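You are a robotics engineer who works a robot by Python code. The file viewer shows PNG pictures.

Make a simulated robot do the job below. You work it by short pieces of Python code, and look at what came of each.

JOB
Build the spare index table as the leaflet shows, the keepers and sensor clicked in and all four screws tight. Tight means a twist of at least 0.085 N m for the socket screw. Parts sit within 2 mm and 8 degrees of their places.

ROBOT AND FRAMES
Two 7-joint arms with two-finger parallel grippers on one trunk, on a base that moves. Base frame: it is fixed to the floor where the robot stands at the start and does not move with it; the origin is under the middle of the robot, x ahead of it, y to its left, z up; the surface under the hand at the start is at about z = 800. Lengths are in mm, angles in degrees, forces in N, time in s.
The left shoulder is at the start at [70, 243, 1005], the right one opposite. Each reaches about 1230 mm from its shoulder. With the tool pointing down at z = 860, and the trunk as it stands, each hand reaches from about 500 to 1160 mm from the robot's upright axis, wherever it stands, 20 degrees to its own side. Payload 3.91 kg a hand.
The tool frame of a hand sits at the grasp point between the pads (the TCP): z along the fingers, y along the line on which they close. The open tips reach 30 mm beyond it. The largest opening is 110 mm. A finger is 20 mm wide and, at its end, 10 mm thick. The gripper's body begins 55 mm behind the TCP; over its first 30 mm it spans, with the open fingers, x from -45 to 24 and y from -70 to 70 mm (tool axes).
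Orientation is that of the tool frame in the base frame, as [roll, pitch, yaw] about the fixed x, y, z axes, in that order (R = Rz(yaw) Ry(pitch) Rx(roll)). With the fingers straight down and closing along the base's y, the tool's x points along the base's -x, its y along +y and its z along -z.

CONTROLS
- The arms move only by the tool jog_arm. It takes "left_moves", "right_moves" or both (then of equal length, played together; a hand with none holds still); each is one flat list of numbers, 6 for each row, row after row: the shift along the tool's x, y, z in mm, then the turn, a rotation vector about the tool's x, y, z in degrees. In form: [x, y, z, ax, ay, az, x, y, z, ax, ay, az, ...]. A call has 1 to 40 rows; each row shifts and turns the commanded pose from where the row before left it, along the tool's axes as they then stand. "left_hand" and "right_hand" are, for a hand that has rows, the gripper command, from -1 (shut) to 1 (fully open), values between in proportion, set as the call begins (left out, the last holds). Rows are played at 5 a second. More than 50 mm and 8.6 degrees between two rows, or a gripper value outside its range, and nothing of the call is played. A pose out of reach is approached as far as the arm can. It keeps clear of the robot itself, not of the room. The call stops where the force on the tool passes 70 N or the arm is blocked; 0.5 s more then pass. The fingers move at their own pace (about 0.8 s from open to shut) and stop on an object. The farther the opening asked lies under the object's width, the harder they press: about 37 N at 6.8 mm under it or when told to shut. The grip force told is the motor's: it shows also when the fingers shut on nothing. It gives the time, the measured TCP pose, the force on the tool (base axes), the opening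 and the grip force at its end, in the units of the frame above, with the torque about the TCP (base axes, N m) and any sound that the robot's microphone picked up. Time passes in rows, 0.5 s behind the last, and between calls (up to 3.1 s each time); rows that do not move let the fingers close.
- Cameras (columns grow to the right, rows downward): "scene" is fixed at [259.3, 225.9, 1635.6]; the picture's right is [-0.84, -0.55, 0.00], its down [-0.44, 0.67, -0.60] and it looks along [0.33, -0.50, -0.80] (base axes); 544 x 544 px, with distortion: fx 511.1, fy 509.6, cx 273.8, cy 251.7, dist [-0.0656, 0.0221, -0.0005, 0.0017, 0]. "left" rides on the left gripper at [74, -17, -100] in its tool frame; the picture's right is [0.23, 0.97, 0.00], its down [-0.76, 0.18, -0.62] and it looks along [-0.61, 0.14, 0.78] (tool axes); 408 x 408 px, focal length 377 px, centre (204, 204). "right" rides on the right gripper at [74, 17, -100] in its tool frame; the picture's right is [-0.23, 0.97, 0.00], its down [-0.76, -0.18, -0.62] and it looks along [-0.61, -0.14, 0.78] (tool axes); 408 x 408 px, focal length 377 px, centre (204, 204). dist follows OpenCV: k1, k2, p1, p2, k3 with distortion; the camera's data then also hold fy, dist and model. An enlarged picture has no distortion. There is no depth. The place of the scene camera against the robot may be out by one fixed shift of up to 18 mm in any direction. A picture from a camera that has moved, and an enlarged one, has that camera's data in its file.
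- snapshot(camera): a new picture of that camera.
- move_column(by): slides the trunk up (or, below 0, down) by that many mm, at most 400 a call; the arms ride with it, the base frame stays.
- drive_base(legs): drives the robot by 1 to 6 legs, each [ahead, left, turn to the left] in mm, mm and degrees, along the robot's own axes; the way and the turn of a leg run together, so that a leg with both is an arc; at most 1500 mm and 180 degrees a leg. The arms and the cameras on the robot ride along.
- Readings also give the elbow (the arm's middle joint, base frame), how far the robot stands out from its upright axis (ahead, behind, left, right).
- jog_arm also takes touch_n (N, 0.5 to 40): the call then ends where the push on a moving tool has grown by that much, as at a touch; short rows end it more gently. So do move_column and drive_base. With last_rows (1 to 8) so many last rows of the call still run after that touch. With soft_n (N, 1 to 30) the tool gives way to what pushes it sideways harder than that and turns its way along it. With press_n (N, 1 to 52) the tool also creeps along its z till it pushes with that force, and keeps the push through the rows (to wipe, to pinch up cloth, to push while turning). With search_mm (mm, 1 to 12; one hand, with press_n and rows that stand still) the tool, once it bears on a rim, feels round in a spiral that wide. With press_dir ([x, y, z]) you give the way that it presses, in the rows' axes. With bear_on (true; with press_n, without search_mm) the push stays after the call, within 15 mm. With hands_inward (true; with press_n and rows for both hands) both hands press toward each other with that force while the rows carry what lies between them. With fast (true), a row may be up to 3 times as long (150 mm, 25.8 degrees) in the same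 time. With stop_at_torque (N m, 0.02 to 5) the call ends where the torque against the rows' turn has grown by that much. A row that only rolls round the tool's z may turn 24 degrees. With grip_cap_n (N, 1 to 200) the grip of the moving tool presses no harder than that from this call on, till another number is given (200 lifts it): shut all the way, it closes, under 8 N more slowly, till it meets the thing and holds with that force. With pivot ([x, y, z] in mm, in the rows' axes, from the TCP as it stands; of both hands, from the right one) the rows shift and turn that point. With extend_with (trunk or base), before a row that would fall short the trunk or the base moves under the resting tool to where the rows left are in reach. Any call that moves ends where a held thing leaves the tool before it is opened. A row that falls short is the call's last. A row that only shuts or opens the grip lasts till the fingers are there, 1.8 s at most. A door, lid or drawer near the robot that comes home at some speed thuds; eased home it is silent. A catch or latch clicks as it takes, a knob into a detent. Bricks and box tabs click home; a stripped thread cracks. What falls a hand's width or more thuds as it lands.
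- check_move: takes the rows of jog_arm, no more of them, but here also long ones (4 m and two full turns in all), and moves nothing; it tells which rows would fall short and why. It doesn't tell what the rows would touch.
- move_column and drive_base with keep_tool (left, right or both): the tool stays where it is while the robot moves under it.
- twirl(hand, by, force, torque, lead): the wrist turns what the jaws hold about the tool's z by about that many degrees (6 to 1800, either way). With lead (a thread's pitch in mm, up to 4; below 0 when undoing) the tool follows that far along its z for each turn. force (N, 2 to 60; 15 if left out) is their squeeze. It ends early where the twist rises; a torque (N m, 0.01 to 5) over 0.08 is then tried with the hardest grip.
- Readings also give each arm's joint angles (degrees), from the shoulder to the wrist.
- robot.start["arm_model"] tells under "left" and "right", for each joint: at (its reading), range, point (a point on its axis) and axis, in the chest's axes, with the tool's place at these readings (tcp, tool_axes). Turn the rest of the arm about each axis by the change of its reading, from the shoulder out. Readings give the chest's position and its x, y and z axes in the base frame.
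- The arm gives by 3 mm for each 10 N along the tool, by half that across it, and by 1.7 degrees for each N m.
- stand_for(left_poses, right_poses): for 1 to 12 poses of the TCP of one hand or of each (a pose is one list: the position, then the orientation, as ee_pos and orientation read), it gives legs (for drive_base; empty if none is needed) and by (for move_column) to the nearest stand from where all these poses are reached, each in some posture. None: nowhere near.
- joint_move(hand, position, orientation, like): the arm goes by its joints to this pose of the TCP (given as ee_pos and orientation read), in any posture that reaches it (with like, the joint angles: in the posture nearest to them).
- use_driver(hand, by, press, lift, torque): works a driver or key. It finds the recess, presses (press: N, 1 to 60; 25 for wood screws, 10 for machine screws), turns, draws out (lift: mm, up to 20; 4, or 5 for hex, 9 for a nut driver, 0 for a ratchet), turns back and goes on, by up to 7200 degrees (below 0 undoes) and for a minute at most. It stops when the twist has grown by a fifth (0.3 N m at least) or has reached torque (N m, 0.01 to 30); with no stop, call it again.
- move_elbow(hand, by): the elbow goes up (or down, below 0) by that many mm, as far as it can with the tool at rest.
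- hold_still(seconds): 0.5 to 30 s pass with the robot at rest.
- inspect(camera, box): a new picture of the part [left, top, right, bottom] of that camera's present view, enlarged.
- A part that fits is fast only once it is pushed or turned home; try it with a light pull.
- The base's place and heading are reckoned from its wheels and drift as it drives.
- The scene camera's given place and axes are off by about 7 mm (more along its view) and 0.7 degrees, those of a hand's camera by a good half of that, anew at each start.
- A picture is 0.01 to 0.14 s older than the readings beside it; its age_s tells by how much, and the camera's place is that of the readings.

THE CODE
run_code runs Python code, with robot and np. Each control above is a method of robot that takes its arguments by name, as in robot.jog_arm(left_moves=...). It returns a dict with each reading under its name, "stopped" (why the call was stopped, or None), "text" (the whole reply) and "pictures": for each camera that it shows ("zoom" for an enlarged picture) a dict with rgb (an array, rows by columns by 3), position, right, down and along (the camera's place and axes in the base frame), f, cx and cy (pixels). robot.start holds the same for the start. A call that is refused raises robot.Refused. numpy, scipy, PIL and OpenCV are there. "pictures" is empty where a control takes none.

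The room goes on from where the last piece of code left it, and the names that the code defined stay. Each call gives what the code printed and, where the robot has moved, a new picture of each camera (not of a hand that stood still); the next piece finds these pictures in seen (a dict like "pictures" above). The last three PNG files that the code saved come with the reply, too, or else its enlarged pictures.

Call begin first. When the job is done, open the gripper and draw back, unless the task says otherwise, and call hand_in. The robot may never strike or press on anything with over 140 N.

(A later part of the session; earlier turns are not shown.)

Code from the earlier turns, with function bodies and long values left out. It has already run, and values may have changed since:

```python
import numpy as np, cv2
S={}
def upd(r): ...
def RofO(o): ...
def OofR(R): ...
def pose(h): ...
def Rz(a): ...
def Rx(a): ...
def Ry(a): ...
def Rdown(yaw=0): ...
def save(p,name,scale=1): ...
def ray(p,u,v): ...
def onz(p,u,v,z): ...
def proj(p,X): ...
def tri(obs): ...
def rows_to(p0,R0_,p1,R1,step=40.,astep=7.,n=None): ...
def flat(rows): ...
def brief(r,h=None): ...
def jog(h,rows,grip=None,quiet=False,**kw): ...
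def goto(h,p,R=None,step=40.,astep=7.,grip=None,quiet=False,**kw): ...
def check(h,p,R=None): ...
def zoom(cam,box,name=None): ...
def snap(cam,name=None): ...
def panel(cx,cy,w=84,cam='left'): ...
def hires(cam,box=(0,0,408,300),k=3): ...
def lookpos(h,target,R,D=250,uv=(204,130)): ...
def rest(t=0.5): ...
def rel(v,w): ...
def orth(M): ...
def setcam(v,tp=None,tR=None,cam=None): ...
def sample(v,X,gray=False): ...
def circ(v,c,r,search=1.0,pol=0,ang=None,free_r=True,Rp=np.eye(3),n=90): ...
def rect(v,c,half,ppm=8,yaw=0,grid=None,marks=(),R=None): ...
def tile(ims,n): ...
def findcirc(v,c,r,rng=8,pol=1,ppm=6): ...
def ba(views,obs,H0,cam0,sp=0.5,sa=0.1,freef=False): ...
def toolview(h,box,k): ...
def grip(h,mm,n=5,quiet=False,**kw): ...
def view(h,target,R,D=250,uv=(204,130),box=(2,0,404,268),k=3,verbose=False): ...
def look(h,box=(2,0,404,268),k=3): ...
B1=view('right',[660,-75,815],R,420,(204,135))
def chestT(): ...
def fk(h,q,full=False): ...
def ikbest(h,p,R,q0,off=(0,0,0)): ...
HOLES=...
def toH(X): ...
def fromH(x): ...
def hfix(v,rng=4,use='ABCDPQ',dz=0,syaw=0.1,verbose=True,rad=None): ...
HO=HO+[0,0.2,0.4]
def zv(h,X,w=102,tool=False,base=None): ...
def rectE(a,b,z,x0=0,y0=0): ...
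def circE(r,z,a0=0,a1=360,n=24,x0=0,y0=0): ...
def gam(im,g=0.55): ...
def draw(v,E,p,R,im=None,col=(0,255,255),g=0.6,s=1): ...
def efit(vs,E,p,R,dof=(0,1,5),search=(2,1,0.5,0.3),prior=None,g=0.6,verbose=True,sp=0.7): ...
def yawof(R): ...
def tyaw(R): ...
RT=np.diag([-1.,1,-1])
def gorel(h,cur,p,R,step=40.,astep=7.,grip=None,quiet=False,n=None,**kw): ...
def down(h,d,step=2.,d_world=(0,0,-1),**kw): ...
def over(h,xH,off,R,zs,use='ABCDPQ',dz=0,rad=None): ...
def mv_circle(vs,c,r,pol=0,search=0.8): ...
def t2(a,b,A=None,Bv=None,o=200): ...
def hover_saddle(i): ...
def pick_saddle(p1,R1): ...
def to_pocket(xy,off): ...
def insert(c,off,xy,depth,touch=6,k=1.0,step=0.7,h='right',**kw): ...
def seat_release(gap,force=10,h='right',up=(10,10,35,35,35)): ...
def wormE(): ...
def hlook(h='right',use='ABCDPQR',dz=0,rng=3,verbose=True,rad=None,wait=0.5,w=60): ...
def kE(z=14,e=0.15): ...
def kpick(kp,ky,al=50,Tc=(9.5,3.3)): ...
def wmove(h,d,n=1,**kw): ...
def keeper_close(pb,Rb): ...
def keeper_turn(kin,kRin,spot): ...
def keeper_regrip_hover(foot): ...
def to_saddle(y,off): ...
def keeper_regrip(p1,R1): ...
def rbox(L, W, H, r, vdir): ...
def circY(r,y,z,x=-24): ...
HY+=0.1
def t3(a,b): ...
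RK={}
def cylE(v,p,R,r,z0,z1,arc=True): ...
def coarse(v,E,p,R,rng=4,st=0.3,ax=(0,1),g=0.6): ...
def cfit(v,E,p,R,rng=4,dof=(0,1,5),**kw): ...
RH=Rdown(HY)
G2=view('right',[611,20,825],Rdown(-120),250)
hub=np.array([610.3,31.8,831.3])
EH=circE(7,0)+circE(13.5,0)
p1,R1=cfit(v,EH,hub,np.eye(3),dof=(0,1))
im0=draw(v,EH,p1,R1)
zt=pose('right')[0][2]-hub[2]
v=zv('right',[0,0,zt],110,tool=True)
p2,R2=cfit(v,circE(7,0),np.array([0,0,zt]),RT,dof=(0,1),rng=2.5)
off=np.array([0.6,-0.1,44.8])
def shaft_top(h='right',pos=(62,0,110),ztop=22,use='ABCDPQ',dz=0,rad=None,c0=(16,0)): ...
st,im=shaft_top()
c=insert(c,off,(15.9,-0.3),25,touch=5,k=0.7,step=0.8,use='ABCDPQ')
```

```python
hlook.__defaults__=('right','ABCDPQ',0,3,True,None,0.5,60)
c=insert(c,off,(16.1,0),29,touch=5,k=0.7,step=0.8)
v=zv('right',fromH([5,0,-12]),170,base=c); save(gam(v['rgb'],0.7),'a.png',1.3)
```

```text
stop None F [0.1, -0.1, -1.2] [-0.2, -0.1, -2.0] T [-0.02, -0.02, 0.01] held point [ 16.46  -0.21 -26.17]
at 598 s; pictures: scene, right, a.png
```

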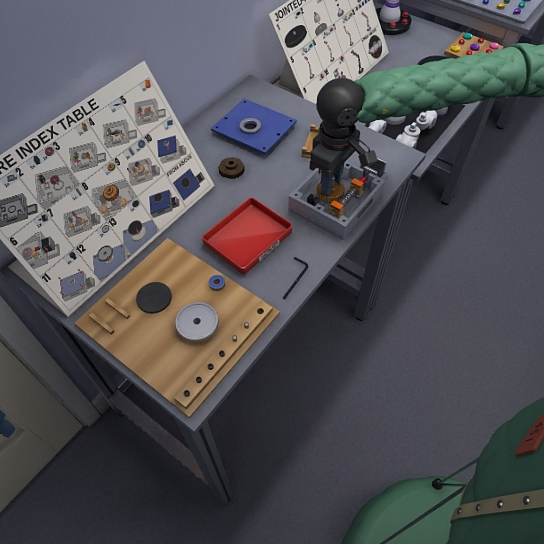

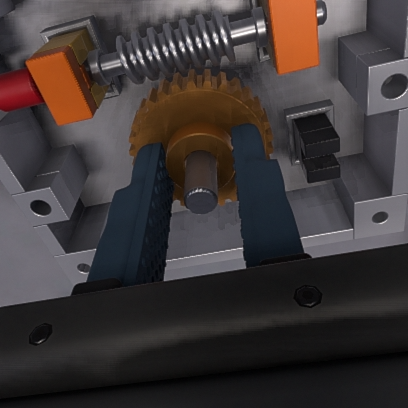

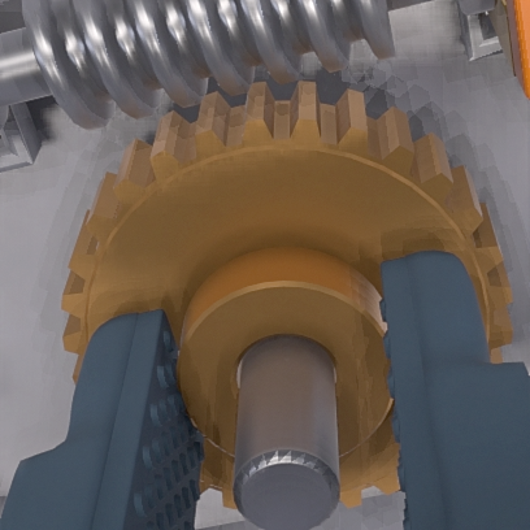

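```python
seat_release(36,force=7)
def dowelE(v,p,R): 
    E,a=cylE(v,p,R,4,-10,-1.5); return E+circE(4,-1,a+100,a+260,10)
def hover_dowel(t):
    goto('right',[t[0],t[1],950],Rdown(0),grip=18/55-1,quiet=True)
    goto('right',[t[0],t[1],869],Rdown(0),step=20,quiet=True); rest()
    v=zv('right',t-[0,0,5],80); E=dowelE(v,t,np.eye(3)); p1,R1=cfit(v,E,t,np.eye(3),dof=(0,1)); im0=draw(v,E,p1,R1)
    if np.linalg.norm((p1-pose('right')[0])[:2])>3.6: save(im0,'a.png'); raise Exception('far')
    r=goto('right',[p1[0],p1[1],851.3],Rdown(0),step=4,touch_n=4); rest()
    v=zv('right',t-[0,0,5],80); E=dowelE(v,p1,np.eye(3)); p2,R2=cfit(v,E,p1,np.eye(3),dof=(0,1),rng=2.5)
    save(np.hstack([im0,draw(v,E,p2,R2)]),'a.png'); print(p2-pose('right')[0]); return p2
p2=hover_dowel(RK['d1'])
```

```text
seat None [-0.3, -1.4, -1.4] [17.3  -0.82 18.48]
fit dx [0.02 0.11 0.   0.   0.   0.  ] inl 1.0 p [ 534.04 -102.68  831.2 ] o [0. 0. 0.]
right: p=[ 532.8 -103.1  849.3] o=[179.9   0.2 179.9] F=[-0.3  0.4  0. ] T=[ 0.02 -0.02 -0.01] gap=18.0 g=0.1 t= 609.0   {"right joints allow a turn about the tool's z of": [260.0, -70.0]}
fit dx [ 0.05 -0.05  0.    0.    0.    0.  ] inl 1.0 p [ 532.78 -102.53  831.2 ] o [0. 0. 0.]
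[ -0.02   0.57 -18.3 ]
at 610 s; pictures: scene, right, a.png
```

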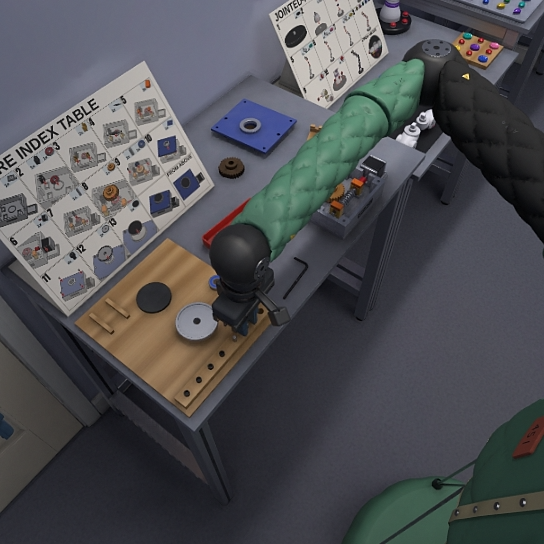

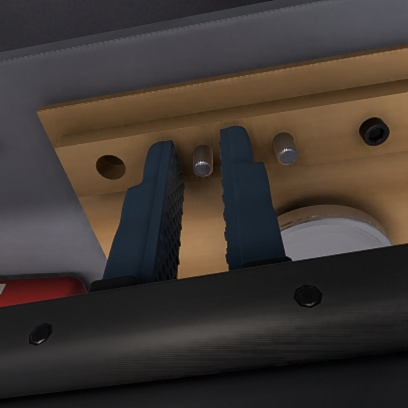

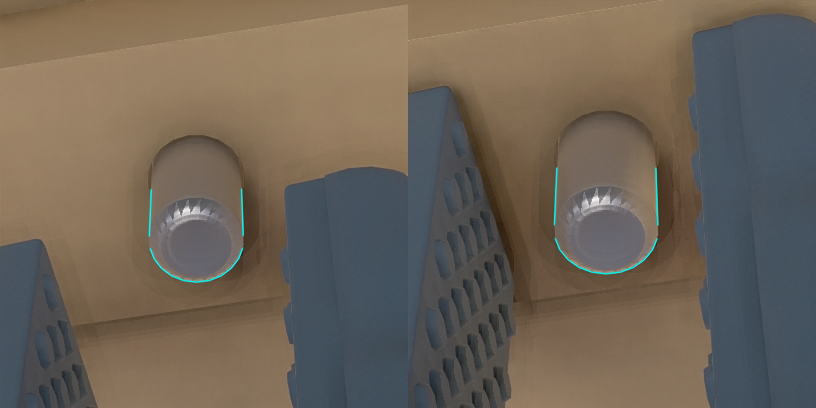

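```python
def take_dowel(p2,dz):
    e=p2-pose('right')[0]; wmove('right',[e[0]*0.6,e[1]*0.7,dz],quiet=True)
    grip('right',0,n=4); zt=pose('right')[0][2]-831.2
    r=wmove('right',[0,0,16],n=8,touch_n=10,quiet=True); print(r['stopped']); r=wmove('right',[0,0,90],n=3,quiet=True); rest()
    v=zv('right',[0,0,zt+12],80,tool=True)
    pt=np.array([0,0,zt]); E,a=cylE(v,pt,RT,4,-22,-13); E+=circE(4,-23,a-80,a+80,10)+circE(4,-1,a+140,a+220,6)
    p3,R3=efit(v,E,pt,RT,dof=(0,1),search=(1.5,.7,.3))
    save(draw(v,E,p3,R3,s=1.3),'b.png'); return p3
p3=take_dowel(p2,1.0)
```

```text
right: p=[ 534.3 -102.2  851.1] o=[-179.8   -0.4  179.9] F=[-0.7 -0.4  0.4] T=[-0.03 -0.03  0.03] gap=6.2 g=36.6 t= 611.2   {"right joints allow a turn about the tool's z of": [260.0, -70.0]}
None
fit dx [ 0.26 -0.13  0.    0.    0.    0.  ] inl 0.72 p [-0.26 -0.13 19.9 ] o [180.   0. 180.]
at 615 s; pictures: scene, right, b.png
```

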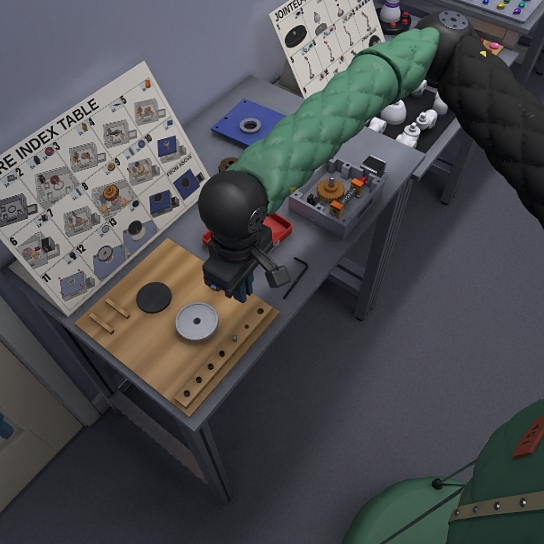

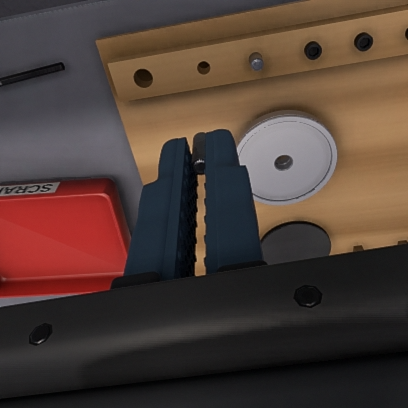

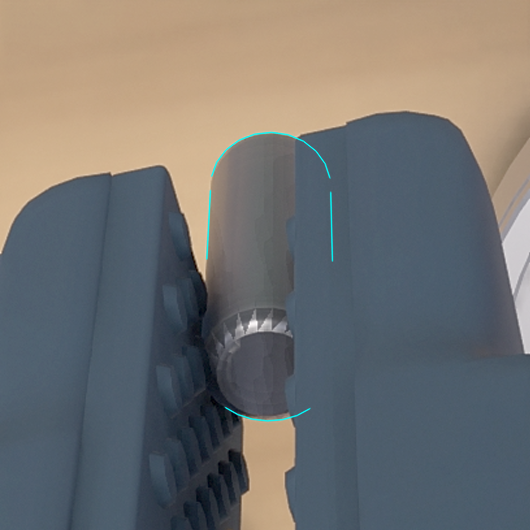

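```python
def to_hole(k,off,r=4,zs=(45,18,4),dz=0,R=None,use=None,rad=None):
    R=RH if R is None else R
    xy=HOLES[k][0][:2]
    c=over('right',xy,off,R,[z+dz for z in zs],use=use or 'ABCDPQ',dz=dz,rad=rad)
    v=zv('right',fromH([xy[0],xy[1],dz+2]),70,base=c)
    im=draw(v,circE((rad or {}).get(k,HOLES[k][1]),dz),fromH([xy[0],xy[1],0]),Rz(HY),s=1); draw(v,circE(r,0),c[0]+c[1]@off,c[1],im,(255,255,0),s=1)
    save(np.hstack([draw(v,[],p1,R1,s=1),im]),'a.png'); return c
off=np.array([-0.15,-0.08,43.7])
goto('right',[560,-350,970],RH,quiet=True)
c=to_hole('Q',off)
```

```text
held point at [ 20.91 -70.87  46.23] tilt [ 0.29 -0.22 -0.19] corr [-0.59  0.33 -0.04]
held point at [ 20.33 -70.96  17.37] tilt [ 0.12  0.39 -0.09] corr [-0.11  0.1  -0.01]
no holes
held point at [ 20.3  -71.07   3.58] tilt [-0.01 -0.2   0.31] corr [0. 0. 0.]
at 623 s; pictures: scene, right, a.png
```

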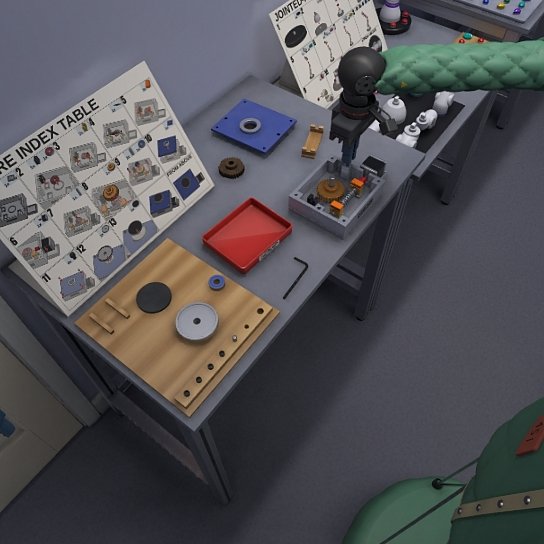

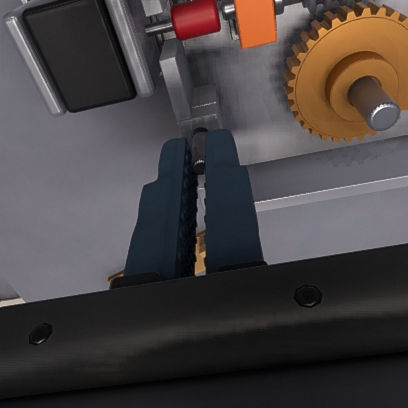

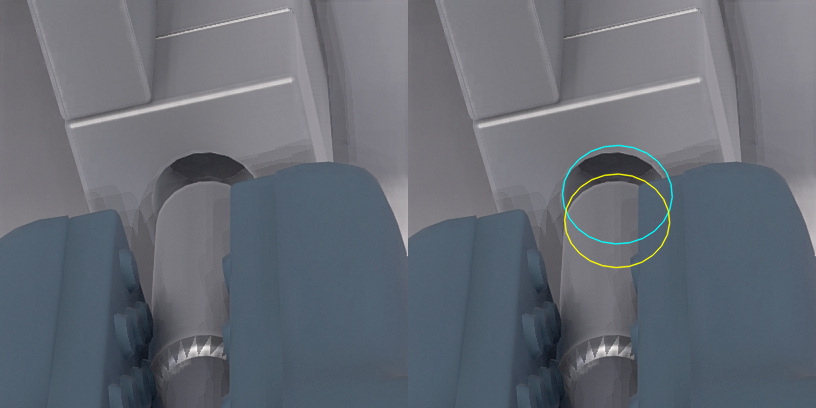

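```python
def push(off,depth,touch=5,step=0.6,d=(0,0),h='right'):
    R=pose(h)[1]; n=int(np.ceil(depth/step))
    rows=[list(R.T@Rz(HY)@[d[0],d[1],0])+[0,0,0]]+[list(R.T@np.array([0,0,-depth/n]))+[0,0,0]]*n
    r=jog(h,rows,touch_n=touch,quiet=True); tp,tR=pose(h)
    print('stop' if r['stopped'] else 'NO STOP',r.get('heard'),'F',r[h+'_contact_force'],'T',r[h+'_ft_torque'],'held point (reading)',toH(tp+tR@np.array(off,float)))
    return toH(tp+tR@np.array(off,float))
hp=push(off,20,d=(0.2,0))
v=zv('right',[0,0,32],70,tool=True); save(gam(v['rgb'],0.6),'a.png')
```

```text
stop None F [0.3, 0.1, 0.7] T [-0.04, -0.08, 0.0] held point (reading) [ 19.88 -72.4  -12.62]
at 630 s; pictures: scene, right, a.png
```

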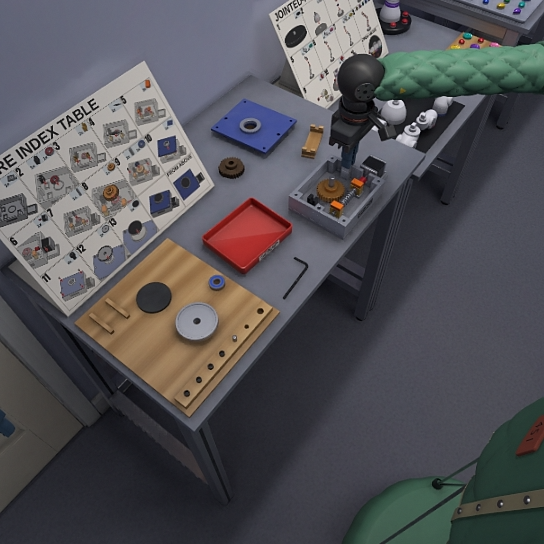

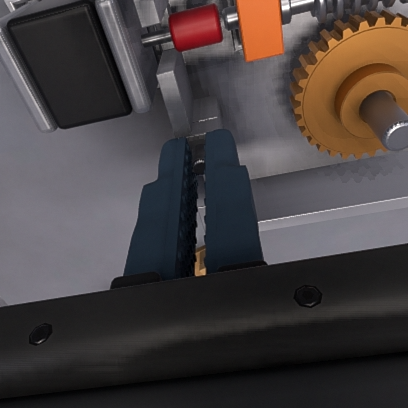

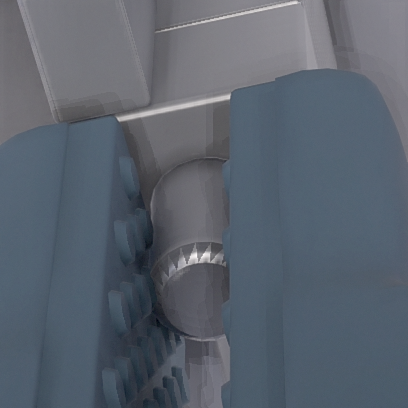

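```python
grip('right',16,n=4,quiet=True); wmove('right',[0,0,20],n=3,quiet=True); wmove('right',[0,0,80],n=3,quiet=True)
goto('right',[550,-250,970],Rdown(0),quiet=True)
p2=hover_dowel(RK['d2'])
```

```text
fit dx [0.16 0.01 0.   0.   0.   0.  ] inl 1.0 p [534.1  -69.25 831.12] o [0. 0. 0.]
right: p=[534.  -68.8 852.7] o=[ 179.9    0.1 -179.9] F=[-0.7  0.8  0.2] T=[ 0.05 -0.04  0.03] gap=18.3 g=0.2 t= 640.9   {"right joints allow a turn about the tool's z of": [260.0, -70.0]}
fit dx [0.06 0.19 0.   0.   0.   0.  ] inl 1.0 p [534.67 -69.16 831.12] o [0. 0. 0.]
[  0.67  -0.46 -21.58]
at 641 s; pictures: scene, right, a.png
```

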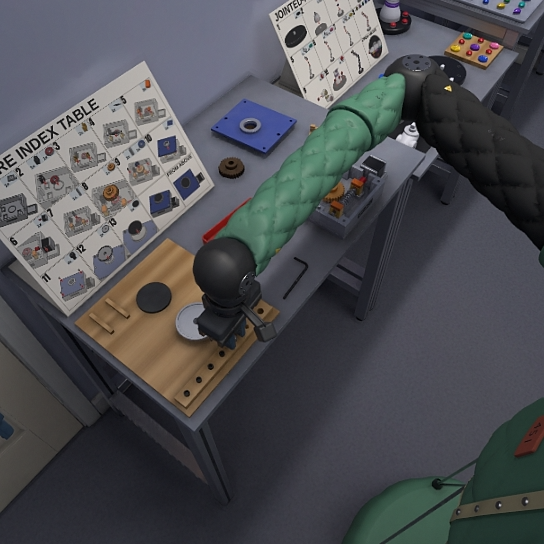

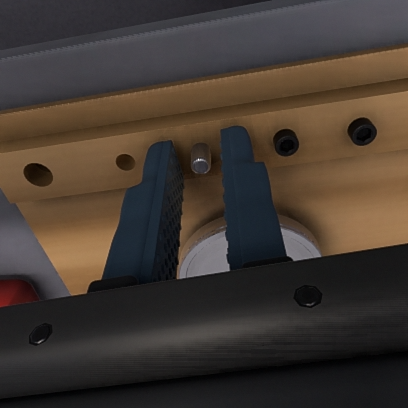

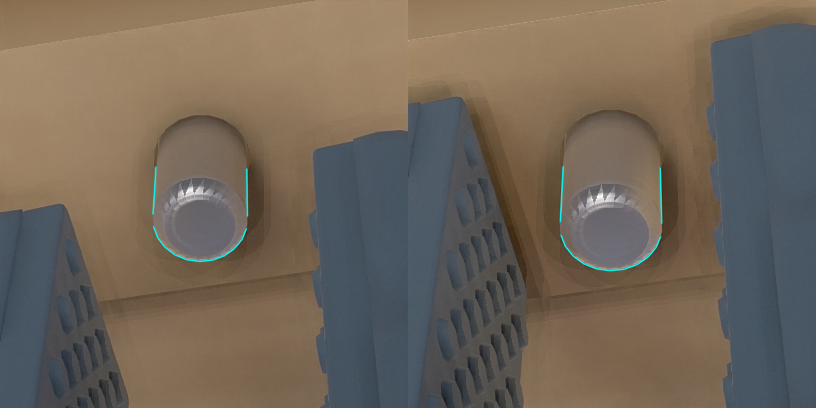

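```python
p3=take_dowel(p2,-0.6)
off=p3+[0,0,23.8]
goto('right',[560,-300,970],RH,quiet=True)
c=to_hole('P',off)
```

```text
right: p=[535.3 -69.9 851.1] o=[180.   -0.1 179.8] F=[ 0.2 -0.6 -1.5] T=[-0.02  0.    0.03] gap=6.5 g=36.6 t= 643.2   {"right joints allow a turn about the tool's z of": [260.0, -70.0]}
None
fit dx [-0.77  0.01  0.    0.    0.    0.  ] inl 0.82 p [ 0.77  0.01 19.9 ] o [180.   0. 180.]
held point at [ 0.46 69.12 43.9 ] tilt [-0.16  0.32 -0.11] corr [ 0.08 -0.7  -0.68]
held point at [-0.18 72.04 17.85] tilt [ 0.3  -0.11 -0.19] corr [-1.61  0.71 -0.13]
no holes
held point at [-0.67 72.2   3.58] tilt [ 0.29 -0.12 -0.19] corr [0. 0. 0.]
at 654 s; pictures: scene, right, b.png, a.png
```

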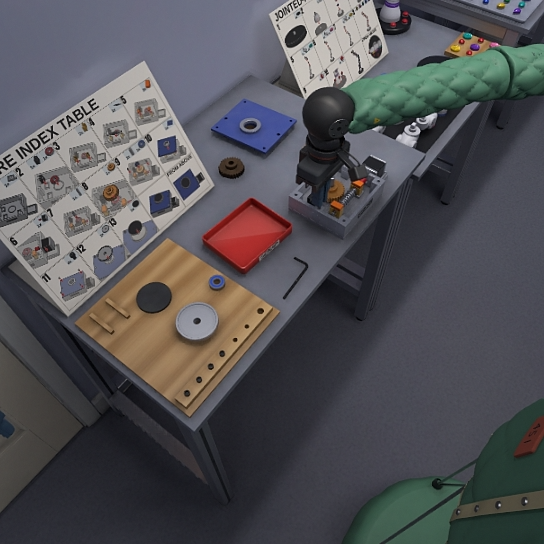

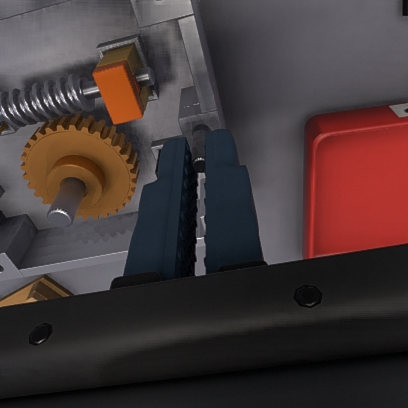

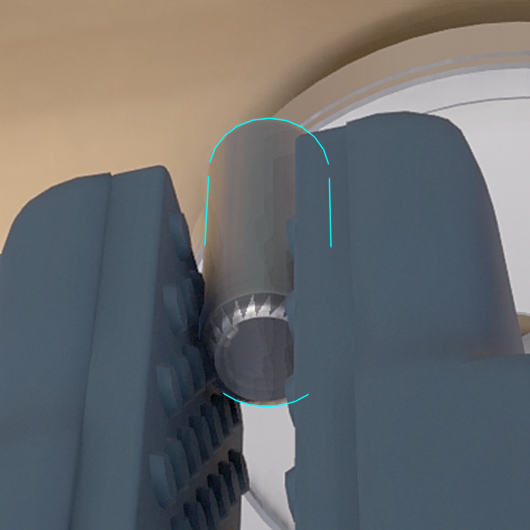

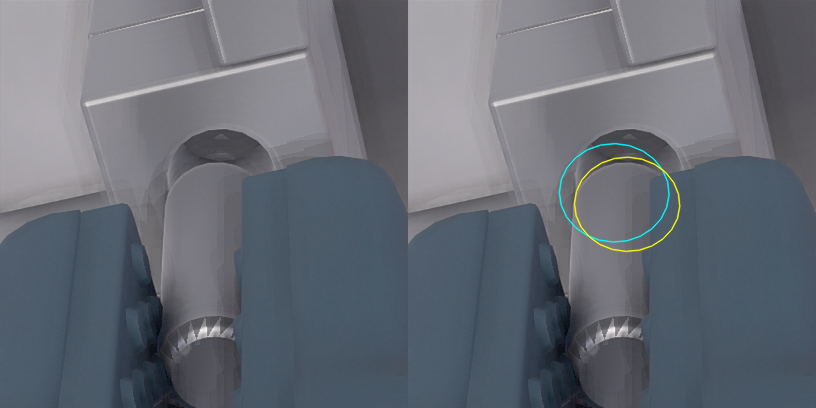

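```python
def arcfix(k,off,dz=0,r=None,span=(-65,55),z=None):
    """true place of the held point from the near edge of the hole under it"""
    tp,tR=pose('right'); x,r0=HOLES[k]; r0=r or r0; X=fromH([x[0],x[1],dz])
    v=zv('right',X+[0,0,2],70); d=v['position']-X; a=np.degrees(np.arctan2(d[1],d[0]))
    E=circE(r0,0,a+span[0],a+span[1],12)
    p,R=cfit(v,E,X,np.eye(3),dof=(0,1),rng=2.1,verbose=False,sp=0.3)
    hp=toH(tp+tR@off+(X-p)); print('held point by the hole edge',hp,'corr',X-p)
    return hp,draw(v,circE(r0,0),p,R)
hp,im=arcfix('P',off)
save(im,'a.png')
```

```text
held point by the hole edge [ 0.22 70.77  3.58] corr [ 0.8  -1.48  0.  ]
at 654 s; pictures: a.png
```

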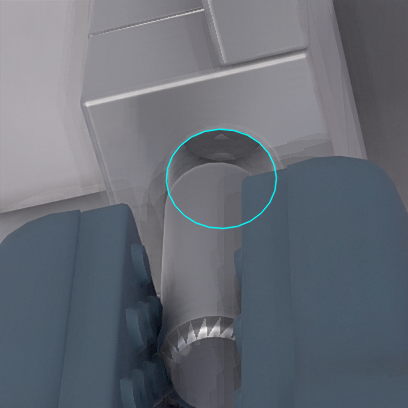

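```python
hp=push(off,20,d=(-0.15,0.15))
if hp[2]<-10.5:
    grip('right',16,n=4,quiet=True); wmove('right',[0,0,20],n=3,quiet=True); wmove('right',[0,0,60],n=2,quiet=True)
    bb=np.array([637.5,-151,817.2])
    goto('right',[bb[0],bb[1],940],Rdown(0),grip=46/55-1,quiet=True)
    goto('right',[bb[0],bb[1],868],Rdown(0),step=20,quiet=True); rest()
    v=zv('right',bb,120); f=circ(v,findcirc(v,bb,7,4,pol=1)[0],7,0.6); print(f)
    print(tri([(v,*proj(v,f[0])[0]),(G2,368*3-6,238*3),(B1,382,390)]))
    save(rect(v,bb,22,10,grid=5),'a.png')
```

```text
stop None F [-1.0, 0.0, 0.8] T [0.0, 0.03, 0.01] held point (reading) [ -0.76  70.47 -11.32]
(array([ 638.73, -151.85,  817.2 ]), np.float64(6.8534437203813825), 0.32222222222222224)
(array([ 638.12, -151.94,  817.72]), [0.35, 0.22, 0.49])
at 668 s; pictures: scene, right, a.png
```

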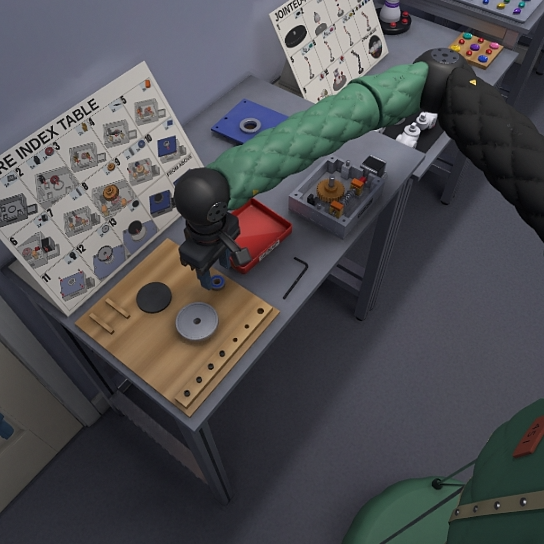

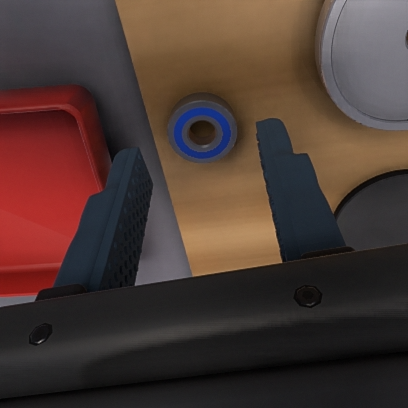

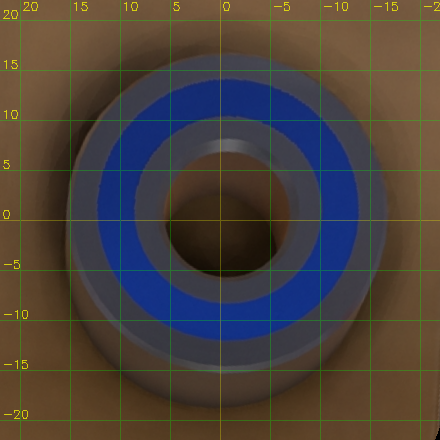

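```python
r=goto('right',[638.4,-151.9,840.3],Rdown(0),step=5,touch_n=4)
grip('right',0,n=4); zt=pose('right')[0][2]-817.3
wmove('right',[0,0,12],n=3,quiet=True); wmove('right',[0,0,120],n=4,quiet=True); rest()
EB=circE(13,0)+circE(9.3,0)
v=zv('right',[0,0,zt],110,tool=True); p2,R2=cfit(v,EB,np.array([0,0,zt]),RT,dof=(0,1),rng=2.5); im0=draw(v,EB+circE(16,-9.4,130,230),p2,R2)
p3,R3=efit(v,EB,p2,RT,dof=(0,1,2),search=(.4,.3))
off=p2+[0,0,10]
st,im=shaft_top(pos=(45,0,130),use='ABCD'); save(np.hstack([im0,im]),'a.png')
```

```text
right: p=[ 637.7 -151.5  838.2] o=[179.8  -0.1 179.8] F=[-0.2  0.5 -0.3] T=[-0.01  0.02 -0.01] gap=46.4 g=0.0 t= 670.2   {"right joints allow a turn about the tool's z of": [280.0, -60.0]}
right: p=[ 637.6 -151.3  838.5] o=[179.9  -0.2 179.8] F=[ 1.2 -0.5 -0.5] T=[ 0.    0.   -0.01] gap=30.3 g=37.4 t= 671.3   {"right joints allow a turn about the tool's z of": [280.0, -60.0]}
fit dx [ 0.24 -0.01  0.    0.    0.    0.  ] inl 1.0 p [ 0.76 -0.11 21.2 ] o [180.   0. 180.]
fit dx [-0.33  0.09  0.56  0.    0.    0.  ] inl 1.0 p [ 1.1  -0.03 20.64] o [180.   0. 180.]
holes D corr [ 0.56 -1.11  0.1  -0.01 -0.    0.  ] rms 0.02 tcpH [ 44.38  -0.37 130.48] tilt [-0.01 -0.3   0.31]
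shaft top [16.49 -0.14 22.  ]
at 677 s; pictures: scene, right, a.png
```

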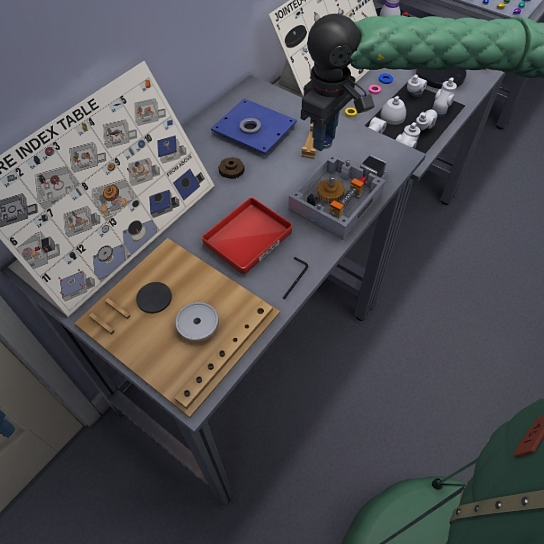

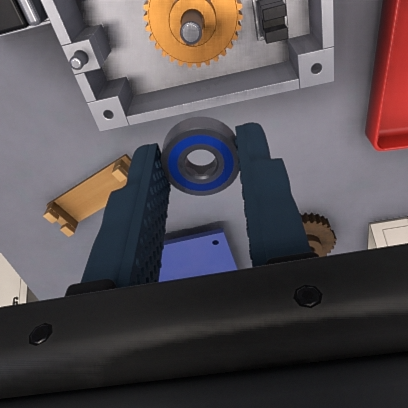

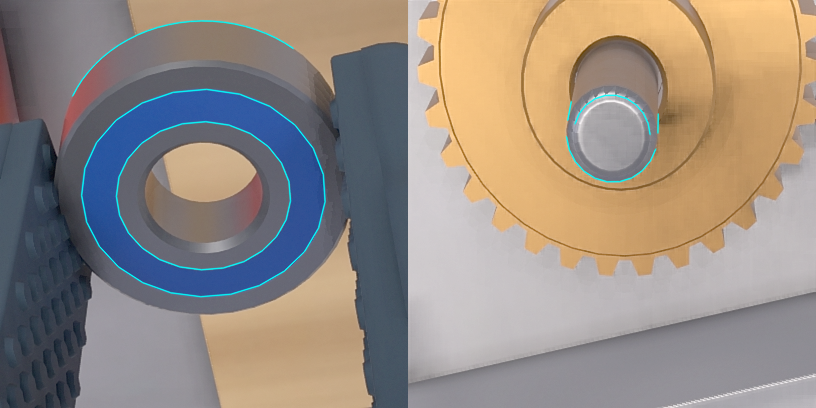

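```python
hlook.__defaults__=('right','ABCD',0,3,True,None,0.5,60)
off=np.array([0.95,-0.07,30.9])
c=over('right',(16.3,-0.1),off,RH,(45,26),use='ABCD')
c=insert(c,off,(16.3,-0.1),32,touch=5,k=0.7,step=0.85)
v=zv('right',[0,0,25],110,tool=True); save(gam(v['rgb'],0.6),'a.png')
```

```text
held point at [15.47 -1.12 45.61] tilt [-0.02 -0.19 -0.19] corr [-1.19 -0.96 -0.16]
held point at [17.37  0.33 24.61] tilt [0.17 0.21 0.  ] corr [-0.89  0.97 -1.57]
stop None F [-0.8, 0.7, -0.2] [-0.6, -1.0, 1.3] T [-0.02, 0.01, 0.01] held point [16.74  0.03 -1.63]
at 689 s; pictures: scene, right, a.png
```

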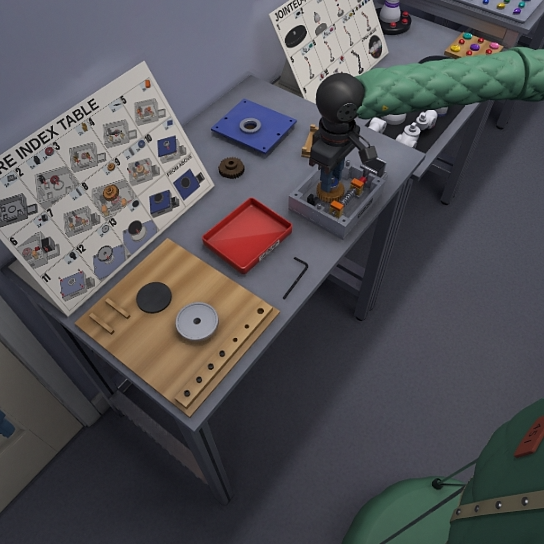

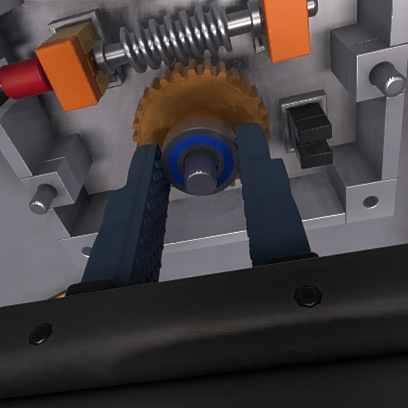

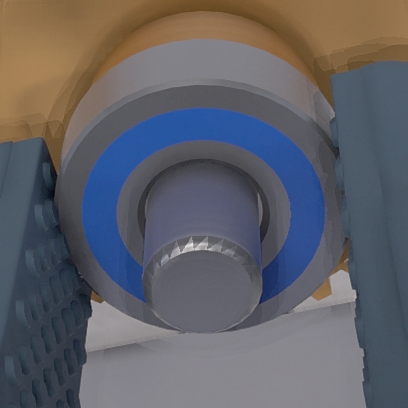

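```python
seat_release(40,force=6)
grip('right',110,n=1,quiet=True)
v1=view('right',fromH([-5,-8,-8]),Rdown(HY)@Ry(12),330); hfix(v1,use='ABCD')
v2=view('right',fromH([0,-8,-8]),Rdown(HY-180)@Ry(-8),330); hfix(v2,use='ABCD')
E=rectE(24,14,-1,-24,40)+rectE(24,14,-1,-24,-40)+rectE(20,14,-8,30,48)+circE(13,8,x0=16)+circE(5,22,x0=16)+circE(3,12,x0=0,y0=71)+circE(3,12,x0=20,y0=-71)+circE(27,-12,x0=16)
save(draw(v1,E,HO,Rz(HY),g=0.8)[50:700,100:1050],'a.png'); save(draw(v2,E,HO,Rz(HY),g=0.8)[80:650,200:1150],'b.png')
```

```text
seat None [0.4, -0.4, 1.2] [16.76 -0.25 29.38]
holes CD corr [ 0.12  0.03 -0.91 -0.02  0.02  0.1 ] rms 0.18 tcpH [-31.93   6.71 189.96]
holes BCD corr [-0.5   0.94 -0.08  0.03 -0.03  0.01] rms 0.21 tcpH [ -0.95   1.1  183.7 ]
at 699 s; pictures: scene, right, a.png, b.png
```

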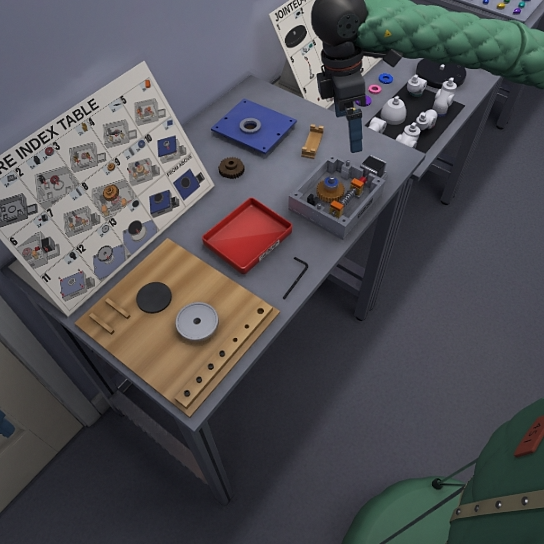

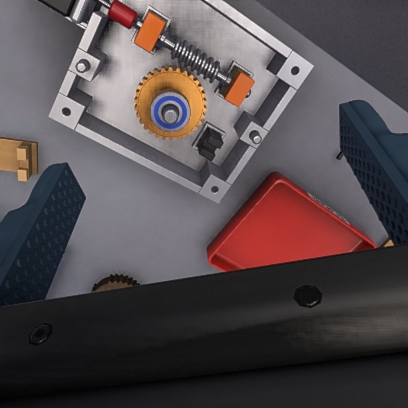

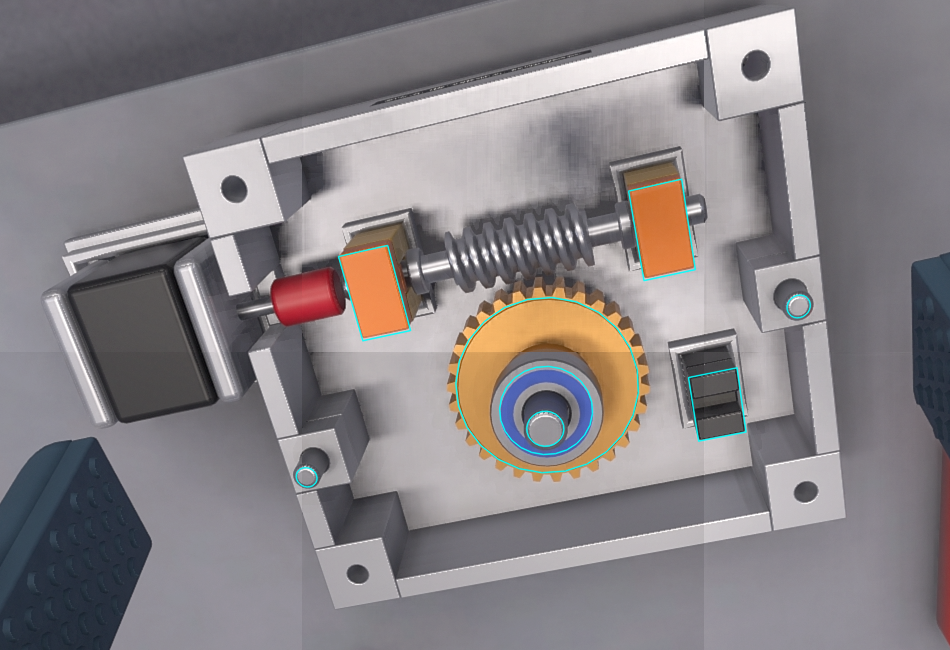

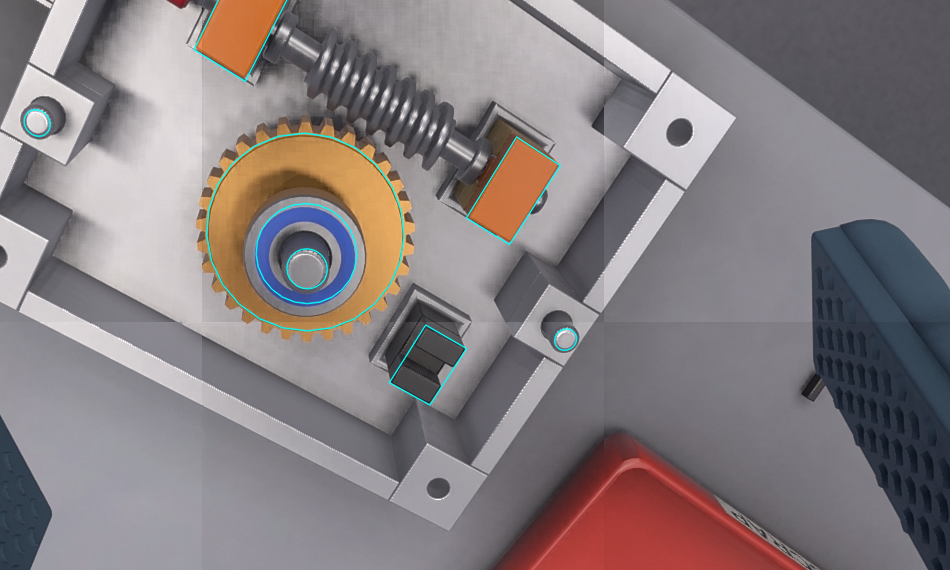

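```python
goto('right',[620,-520,1040],Rdown(0)); 
L1=view('right',[835,-580,812],Rdown(0),300); print(L1['tp'],S['right_joint angles'])
L2=view('right',[835,-580,812],Rdown(-75),330); print(L2['tp'],S['right_joint angles'])
save(L1['rgb'][50:720,150:1100],'a.png'); save(L2['rgb'][50:720,150:1100],'b.png')
```

```text
right: p=[ 619.2 -521.2 1039.6] o=[-180.     0.2  179.9] F=[ 0.  -0.3 -0.4] T=[ 0.    0.   -0.04] gap=110.0 g=0.0 t= 700.9   {"right joints allow a turn about the tool's z of": [310.0, -30.0]}
[ 780.7 -564.8  975.5] [85.7, 58.5, -72.4, 84.0, -93.8, 103.2, -155.3]
[ 832.  -511.   997.9] [86.6, 50.4, -70.4, 77.4, -96.1, 105.5, -79.5]
at 706 s; pictures: scene, right, a.png, b.png
```

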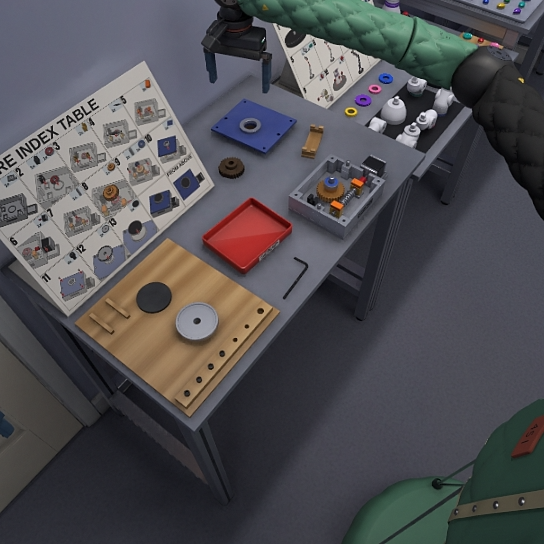

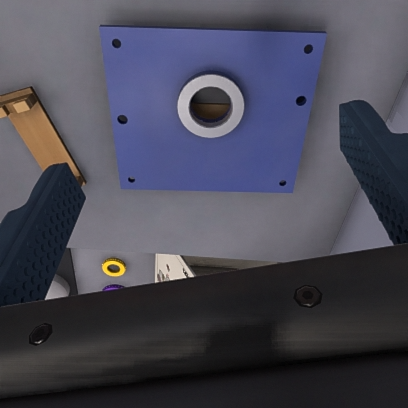

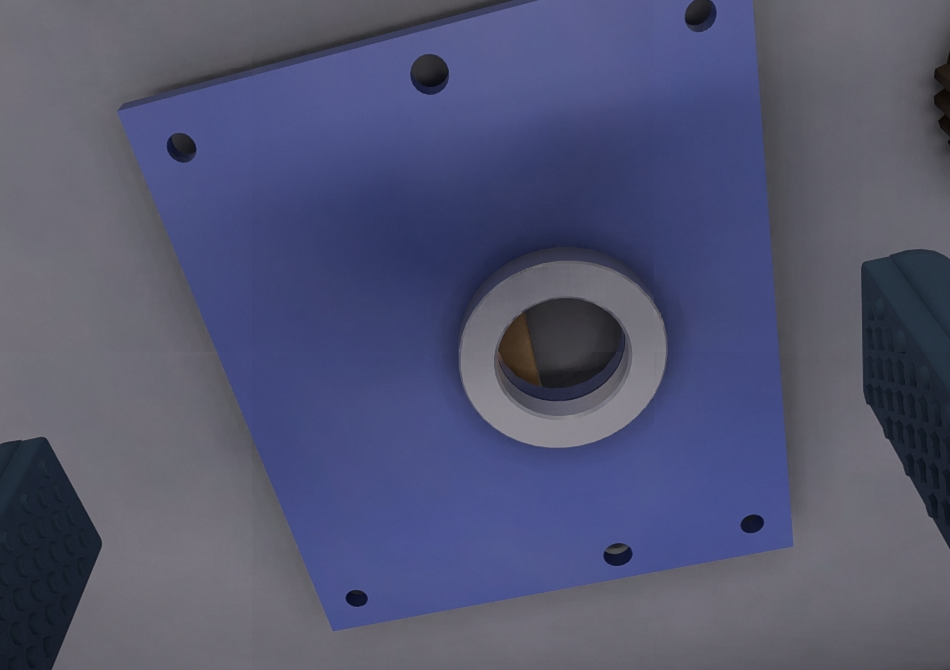

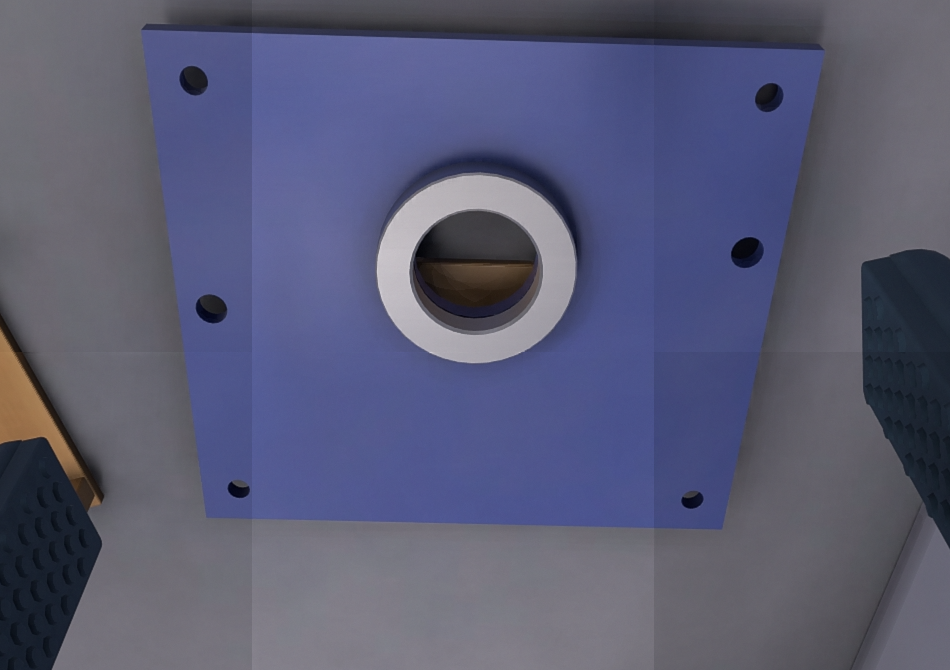

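```python
LP={}
for k,a,b in (('P',(430,74),(211,309)),('B',(181,147),(239,489)),('C',(700,15),(194,80)),('A',(356,598),(692,499)),('Q',(618,554),(747,252)),('D',(752,523),(769,97)),('boss',(563,355),(477,270))):
    LP[k],e=tri([(L1,a[0]+150,a[1]+50),(L2,b[0]+150,b[1]+50)]); print(k,LP[k],e)
LO=np.mean([LP[k] for k in 'ABCD'],0); d=LP['B']-LP['A']+LP['C']-LP['D']; LY=-np.degrees(np.arctan2(d[0],d[1])); print(LO,LY)
for k in LP: print(k,Rz(LY).T@(LP[k]-LO))
b=LO+Rz(LY)@[16,0,0]; b[2]=LP['boss'][2]
for vv in (L1,L2): print(circ(vv,b,26,1.5),circ(vv,b,17,1.0),[circ(vv,LP[k],r,0.8,pol=1)[1] for k,r in (('P',4.4),('B',3.4))])
save(tile([rect(vv,b,32,8,LY,grid=5) for vv in (L1,L2)],2),'a.png')
```

```text
P [ 768.29 -567.31  821.3 ] [0.35, 0.35]
B [ 770.73 -626.47  820.69] [0.41, 0.41]
C [ 770.04 -508.56  820.59] [0.23, 0.23]
A [ 908.62 -625.65  820.57] [0.22, 0.22]
Q [ 910.04 -546.55  820.68] [0.35, 0.35]
D [ 907.88 -507.68  820.4 ] [0.35, 0.35]
boss [ 839.29 -550.93  827.23] [0.55, 0.55]
[ 839.32 -567.09  820.56] 90.35188208492976
P [ 0.22 71.03  0.74]
B [-58.96  68.95   0.13]
C [58.96 68.91  0.03]
A [-58.99 -68.94   0.01]
Q [ 20.11 -70.85   0.12]
D [ 58.99 -68.92  -0.17]
boss [16.17 -0.08  6.66]
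(array([ 840.06, -550.79,  827.23]), np.float64(26.049889960725995), 0.7666666666666667) (array([ 839.99, -550.79,  827.23]), np.float64(16.431603381102924), 0.9222222222222223) [np.float64(4.231141629721763), np.float64(3.3322782088701572)]
(array([ 839.47, -552.59,  827.23]), np.float64(25.72289677273546), 1.0) (array([ 839.48, -552.58,  827.23]), np.float64(17.300065894304808), 0.9777777777777777) [np.float64(4.204011604884892), np.float64(3.3145580046390095)]
at 706 s; pictures: a.png
```

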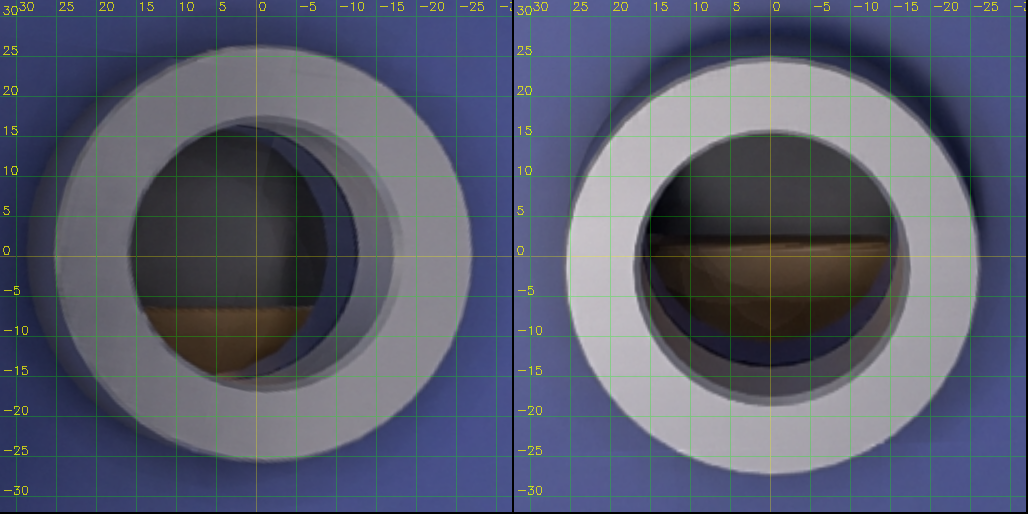

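```python
bz=828.6; b=LO+Rz(LY)@[16,0,0]; b[2]=bz
goto('right',[b[0],b[1],950],Rdown(LY-90),grip=66/55-1,quiet=True)
goto('right',[b[0],b[1],872],Rdown(LY-90),step=20,quiet=True); rest()
EBoss=circE(17.3,0)+circE(25.7,0)
v=zv('right',b,190); p1,R1=cfit(v,EBoss,b,np.eye(3),dof=(0,1)); p1b,_=efit(v,EBoss,p1,R1,dof=(0,1,2),search=(.5,.3)); im0=draw(v,EBoss,p1,R1,s=1.3)
r=goto('right',[p1[0],p1[1],855],Rdown(LY-90),step=4,touch_n=4)
r=down('right',7,step=0.6,touch_n=3,quiet=True); print(r['stopped'] is not None,pose('right')[0])
wmove('right',[0,0,1.0],quiet=True); rest()
v=zv('right',b,190); p2,R2=cfit(v,EBoss,p1,np.eye(3),dof=(0,1)); print(p2-pose('right')[0])
save(np.hstack([im0,draw(v,EBoss,p2,R2,s=1.3)]),'a.png')
```

```text
fit dx [ 0.15 -0.03  0.    0.    0.    0.  ] inl 0.82 p [ 840.46 -551.52  828.6 ] o [0. 0. 0.]
fit dx [-0.26  0.12  0.56  0.    0.    0.  ] inl 0.85 p [ 840.2  -551.4   829.16] o [0. 0. 0.]
right: p=[ 840.7 -551.4  855.1] o=[ 179.9    0.1 -179.8] F=[-0.3 -0.2  0.6] T=[-0.02  0.    0.  ] gap=65.8 g=0.0 t= 711.8   {"right joints allow a turn about the tool's z of": [330.0, -10.0]}
True [ 840.  -551.   850.2]
fit dx [ 0.   -0.04  0.    0.    0.    0.  ] inl 0.79 p [ 839.76 -551.06  828.6 ] o [0. 0. 0.]
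[ -0.24  -0.06 -21.6 ]
at 715 s; pictures: scene, right, a.png
```

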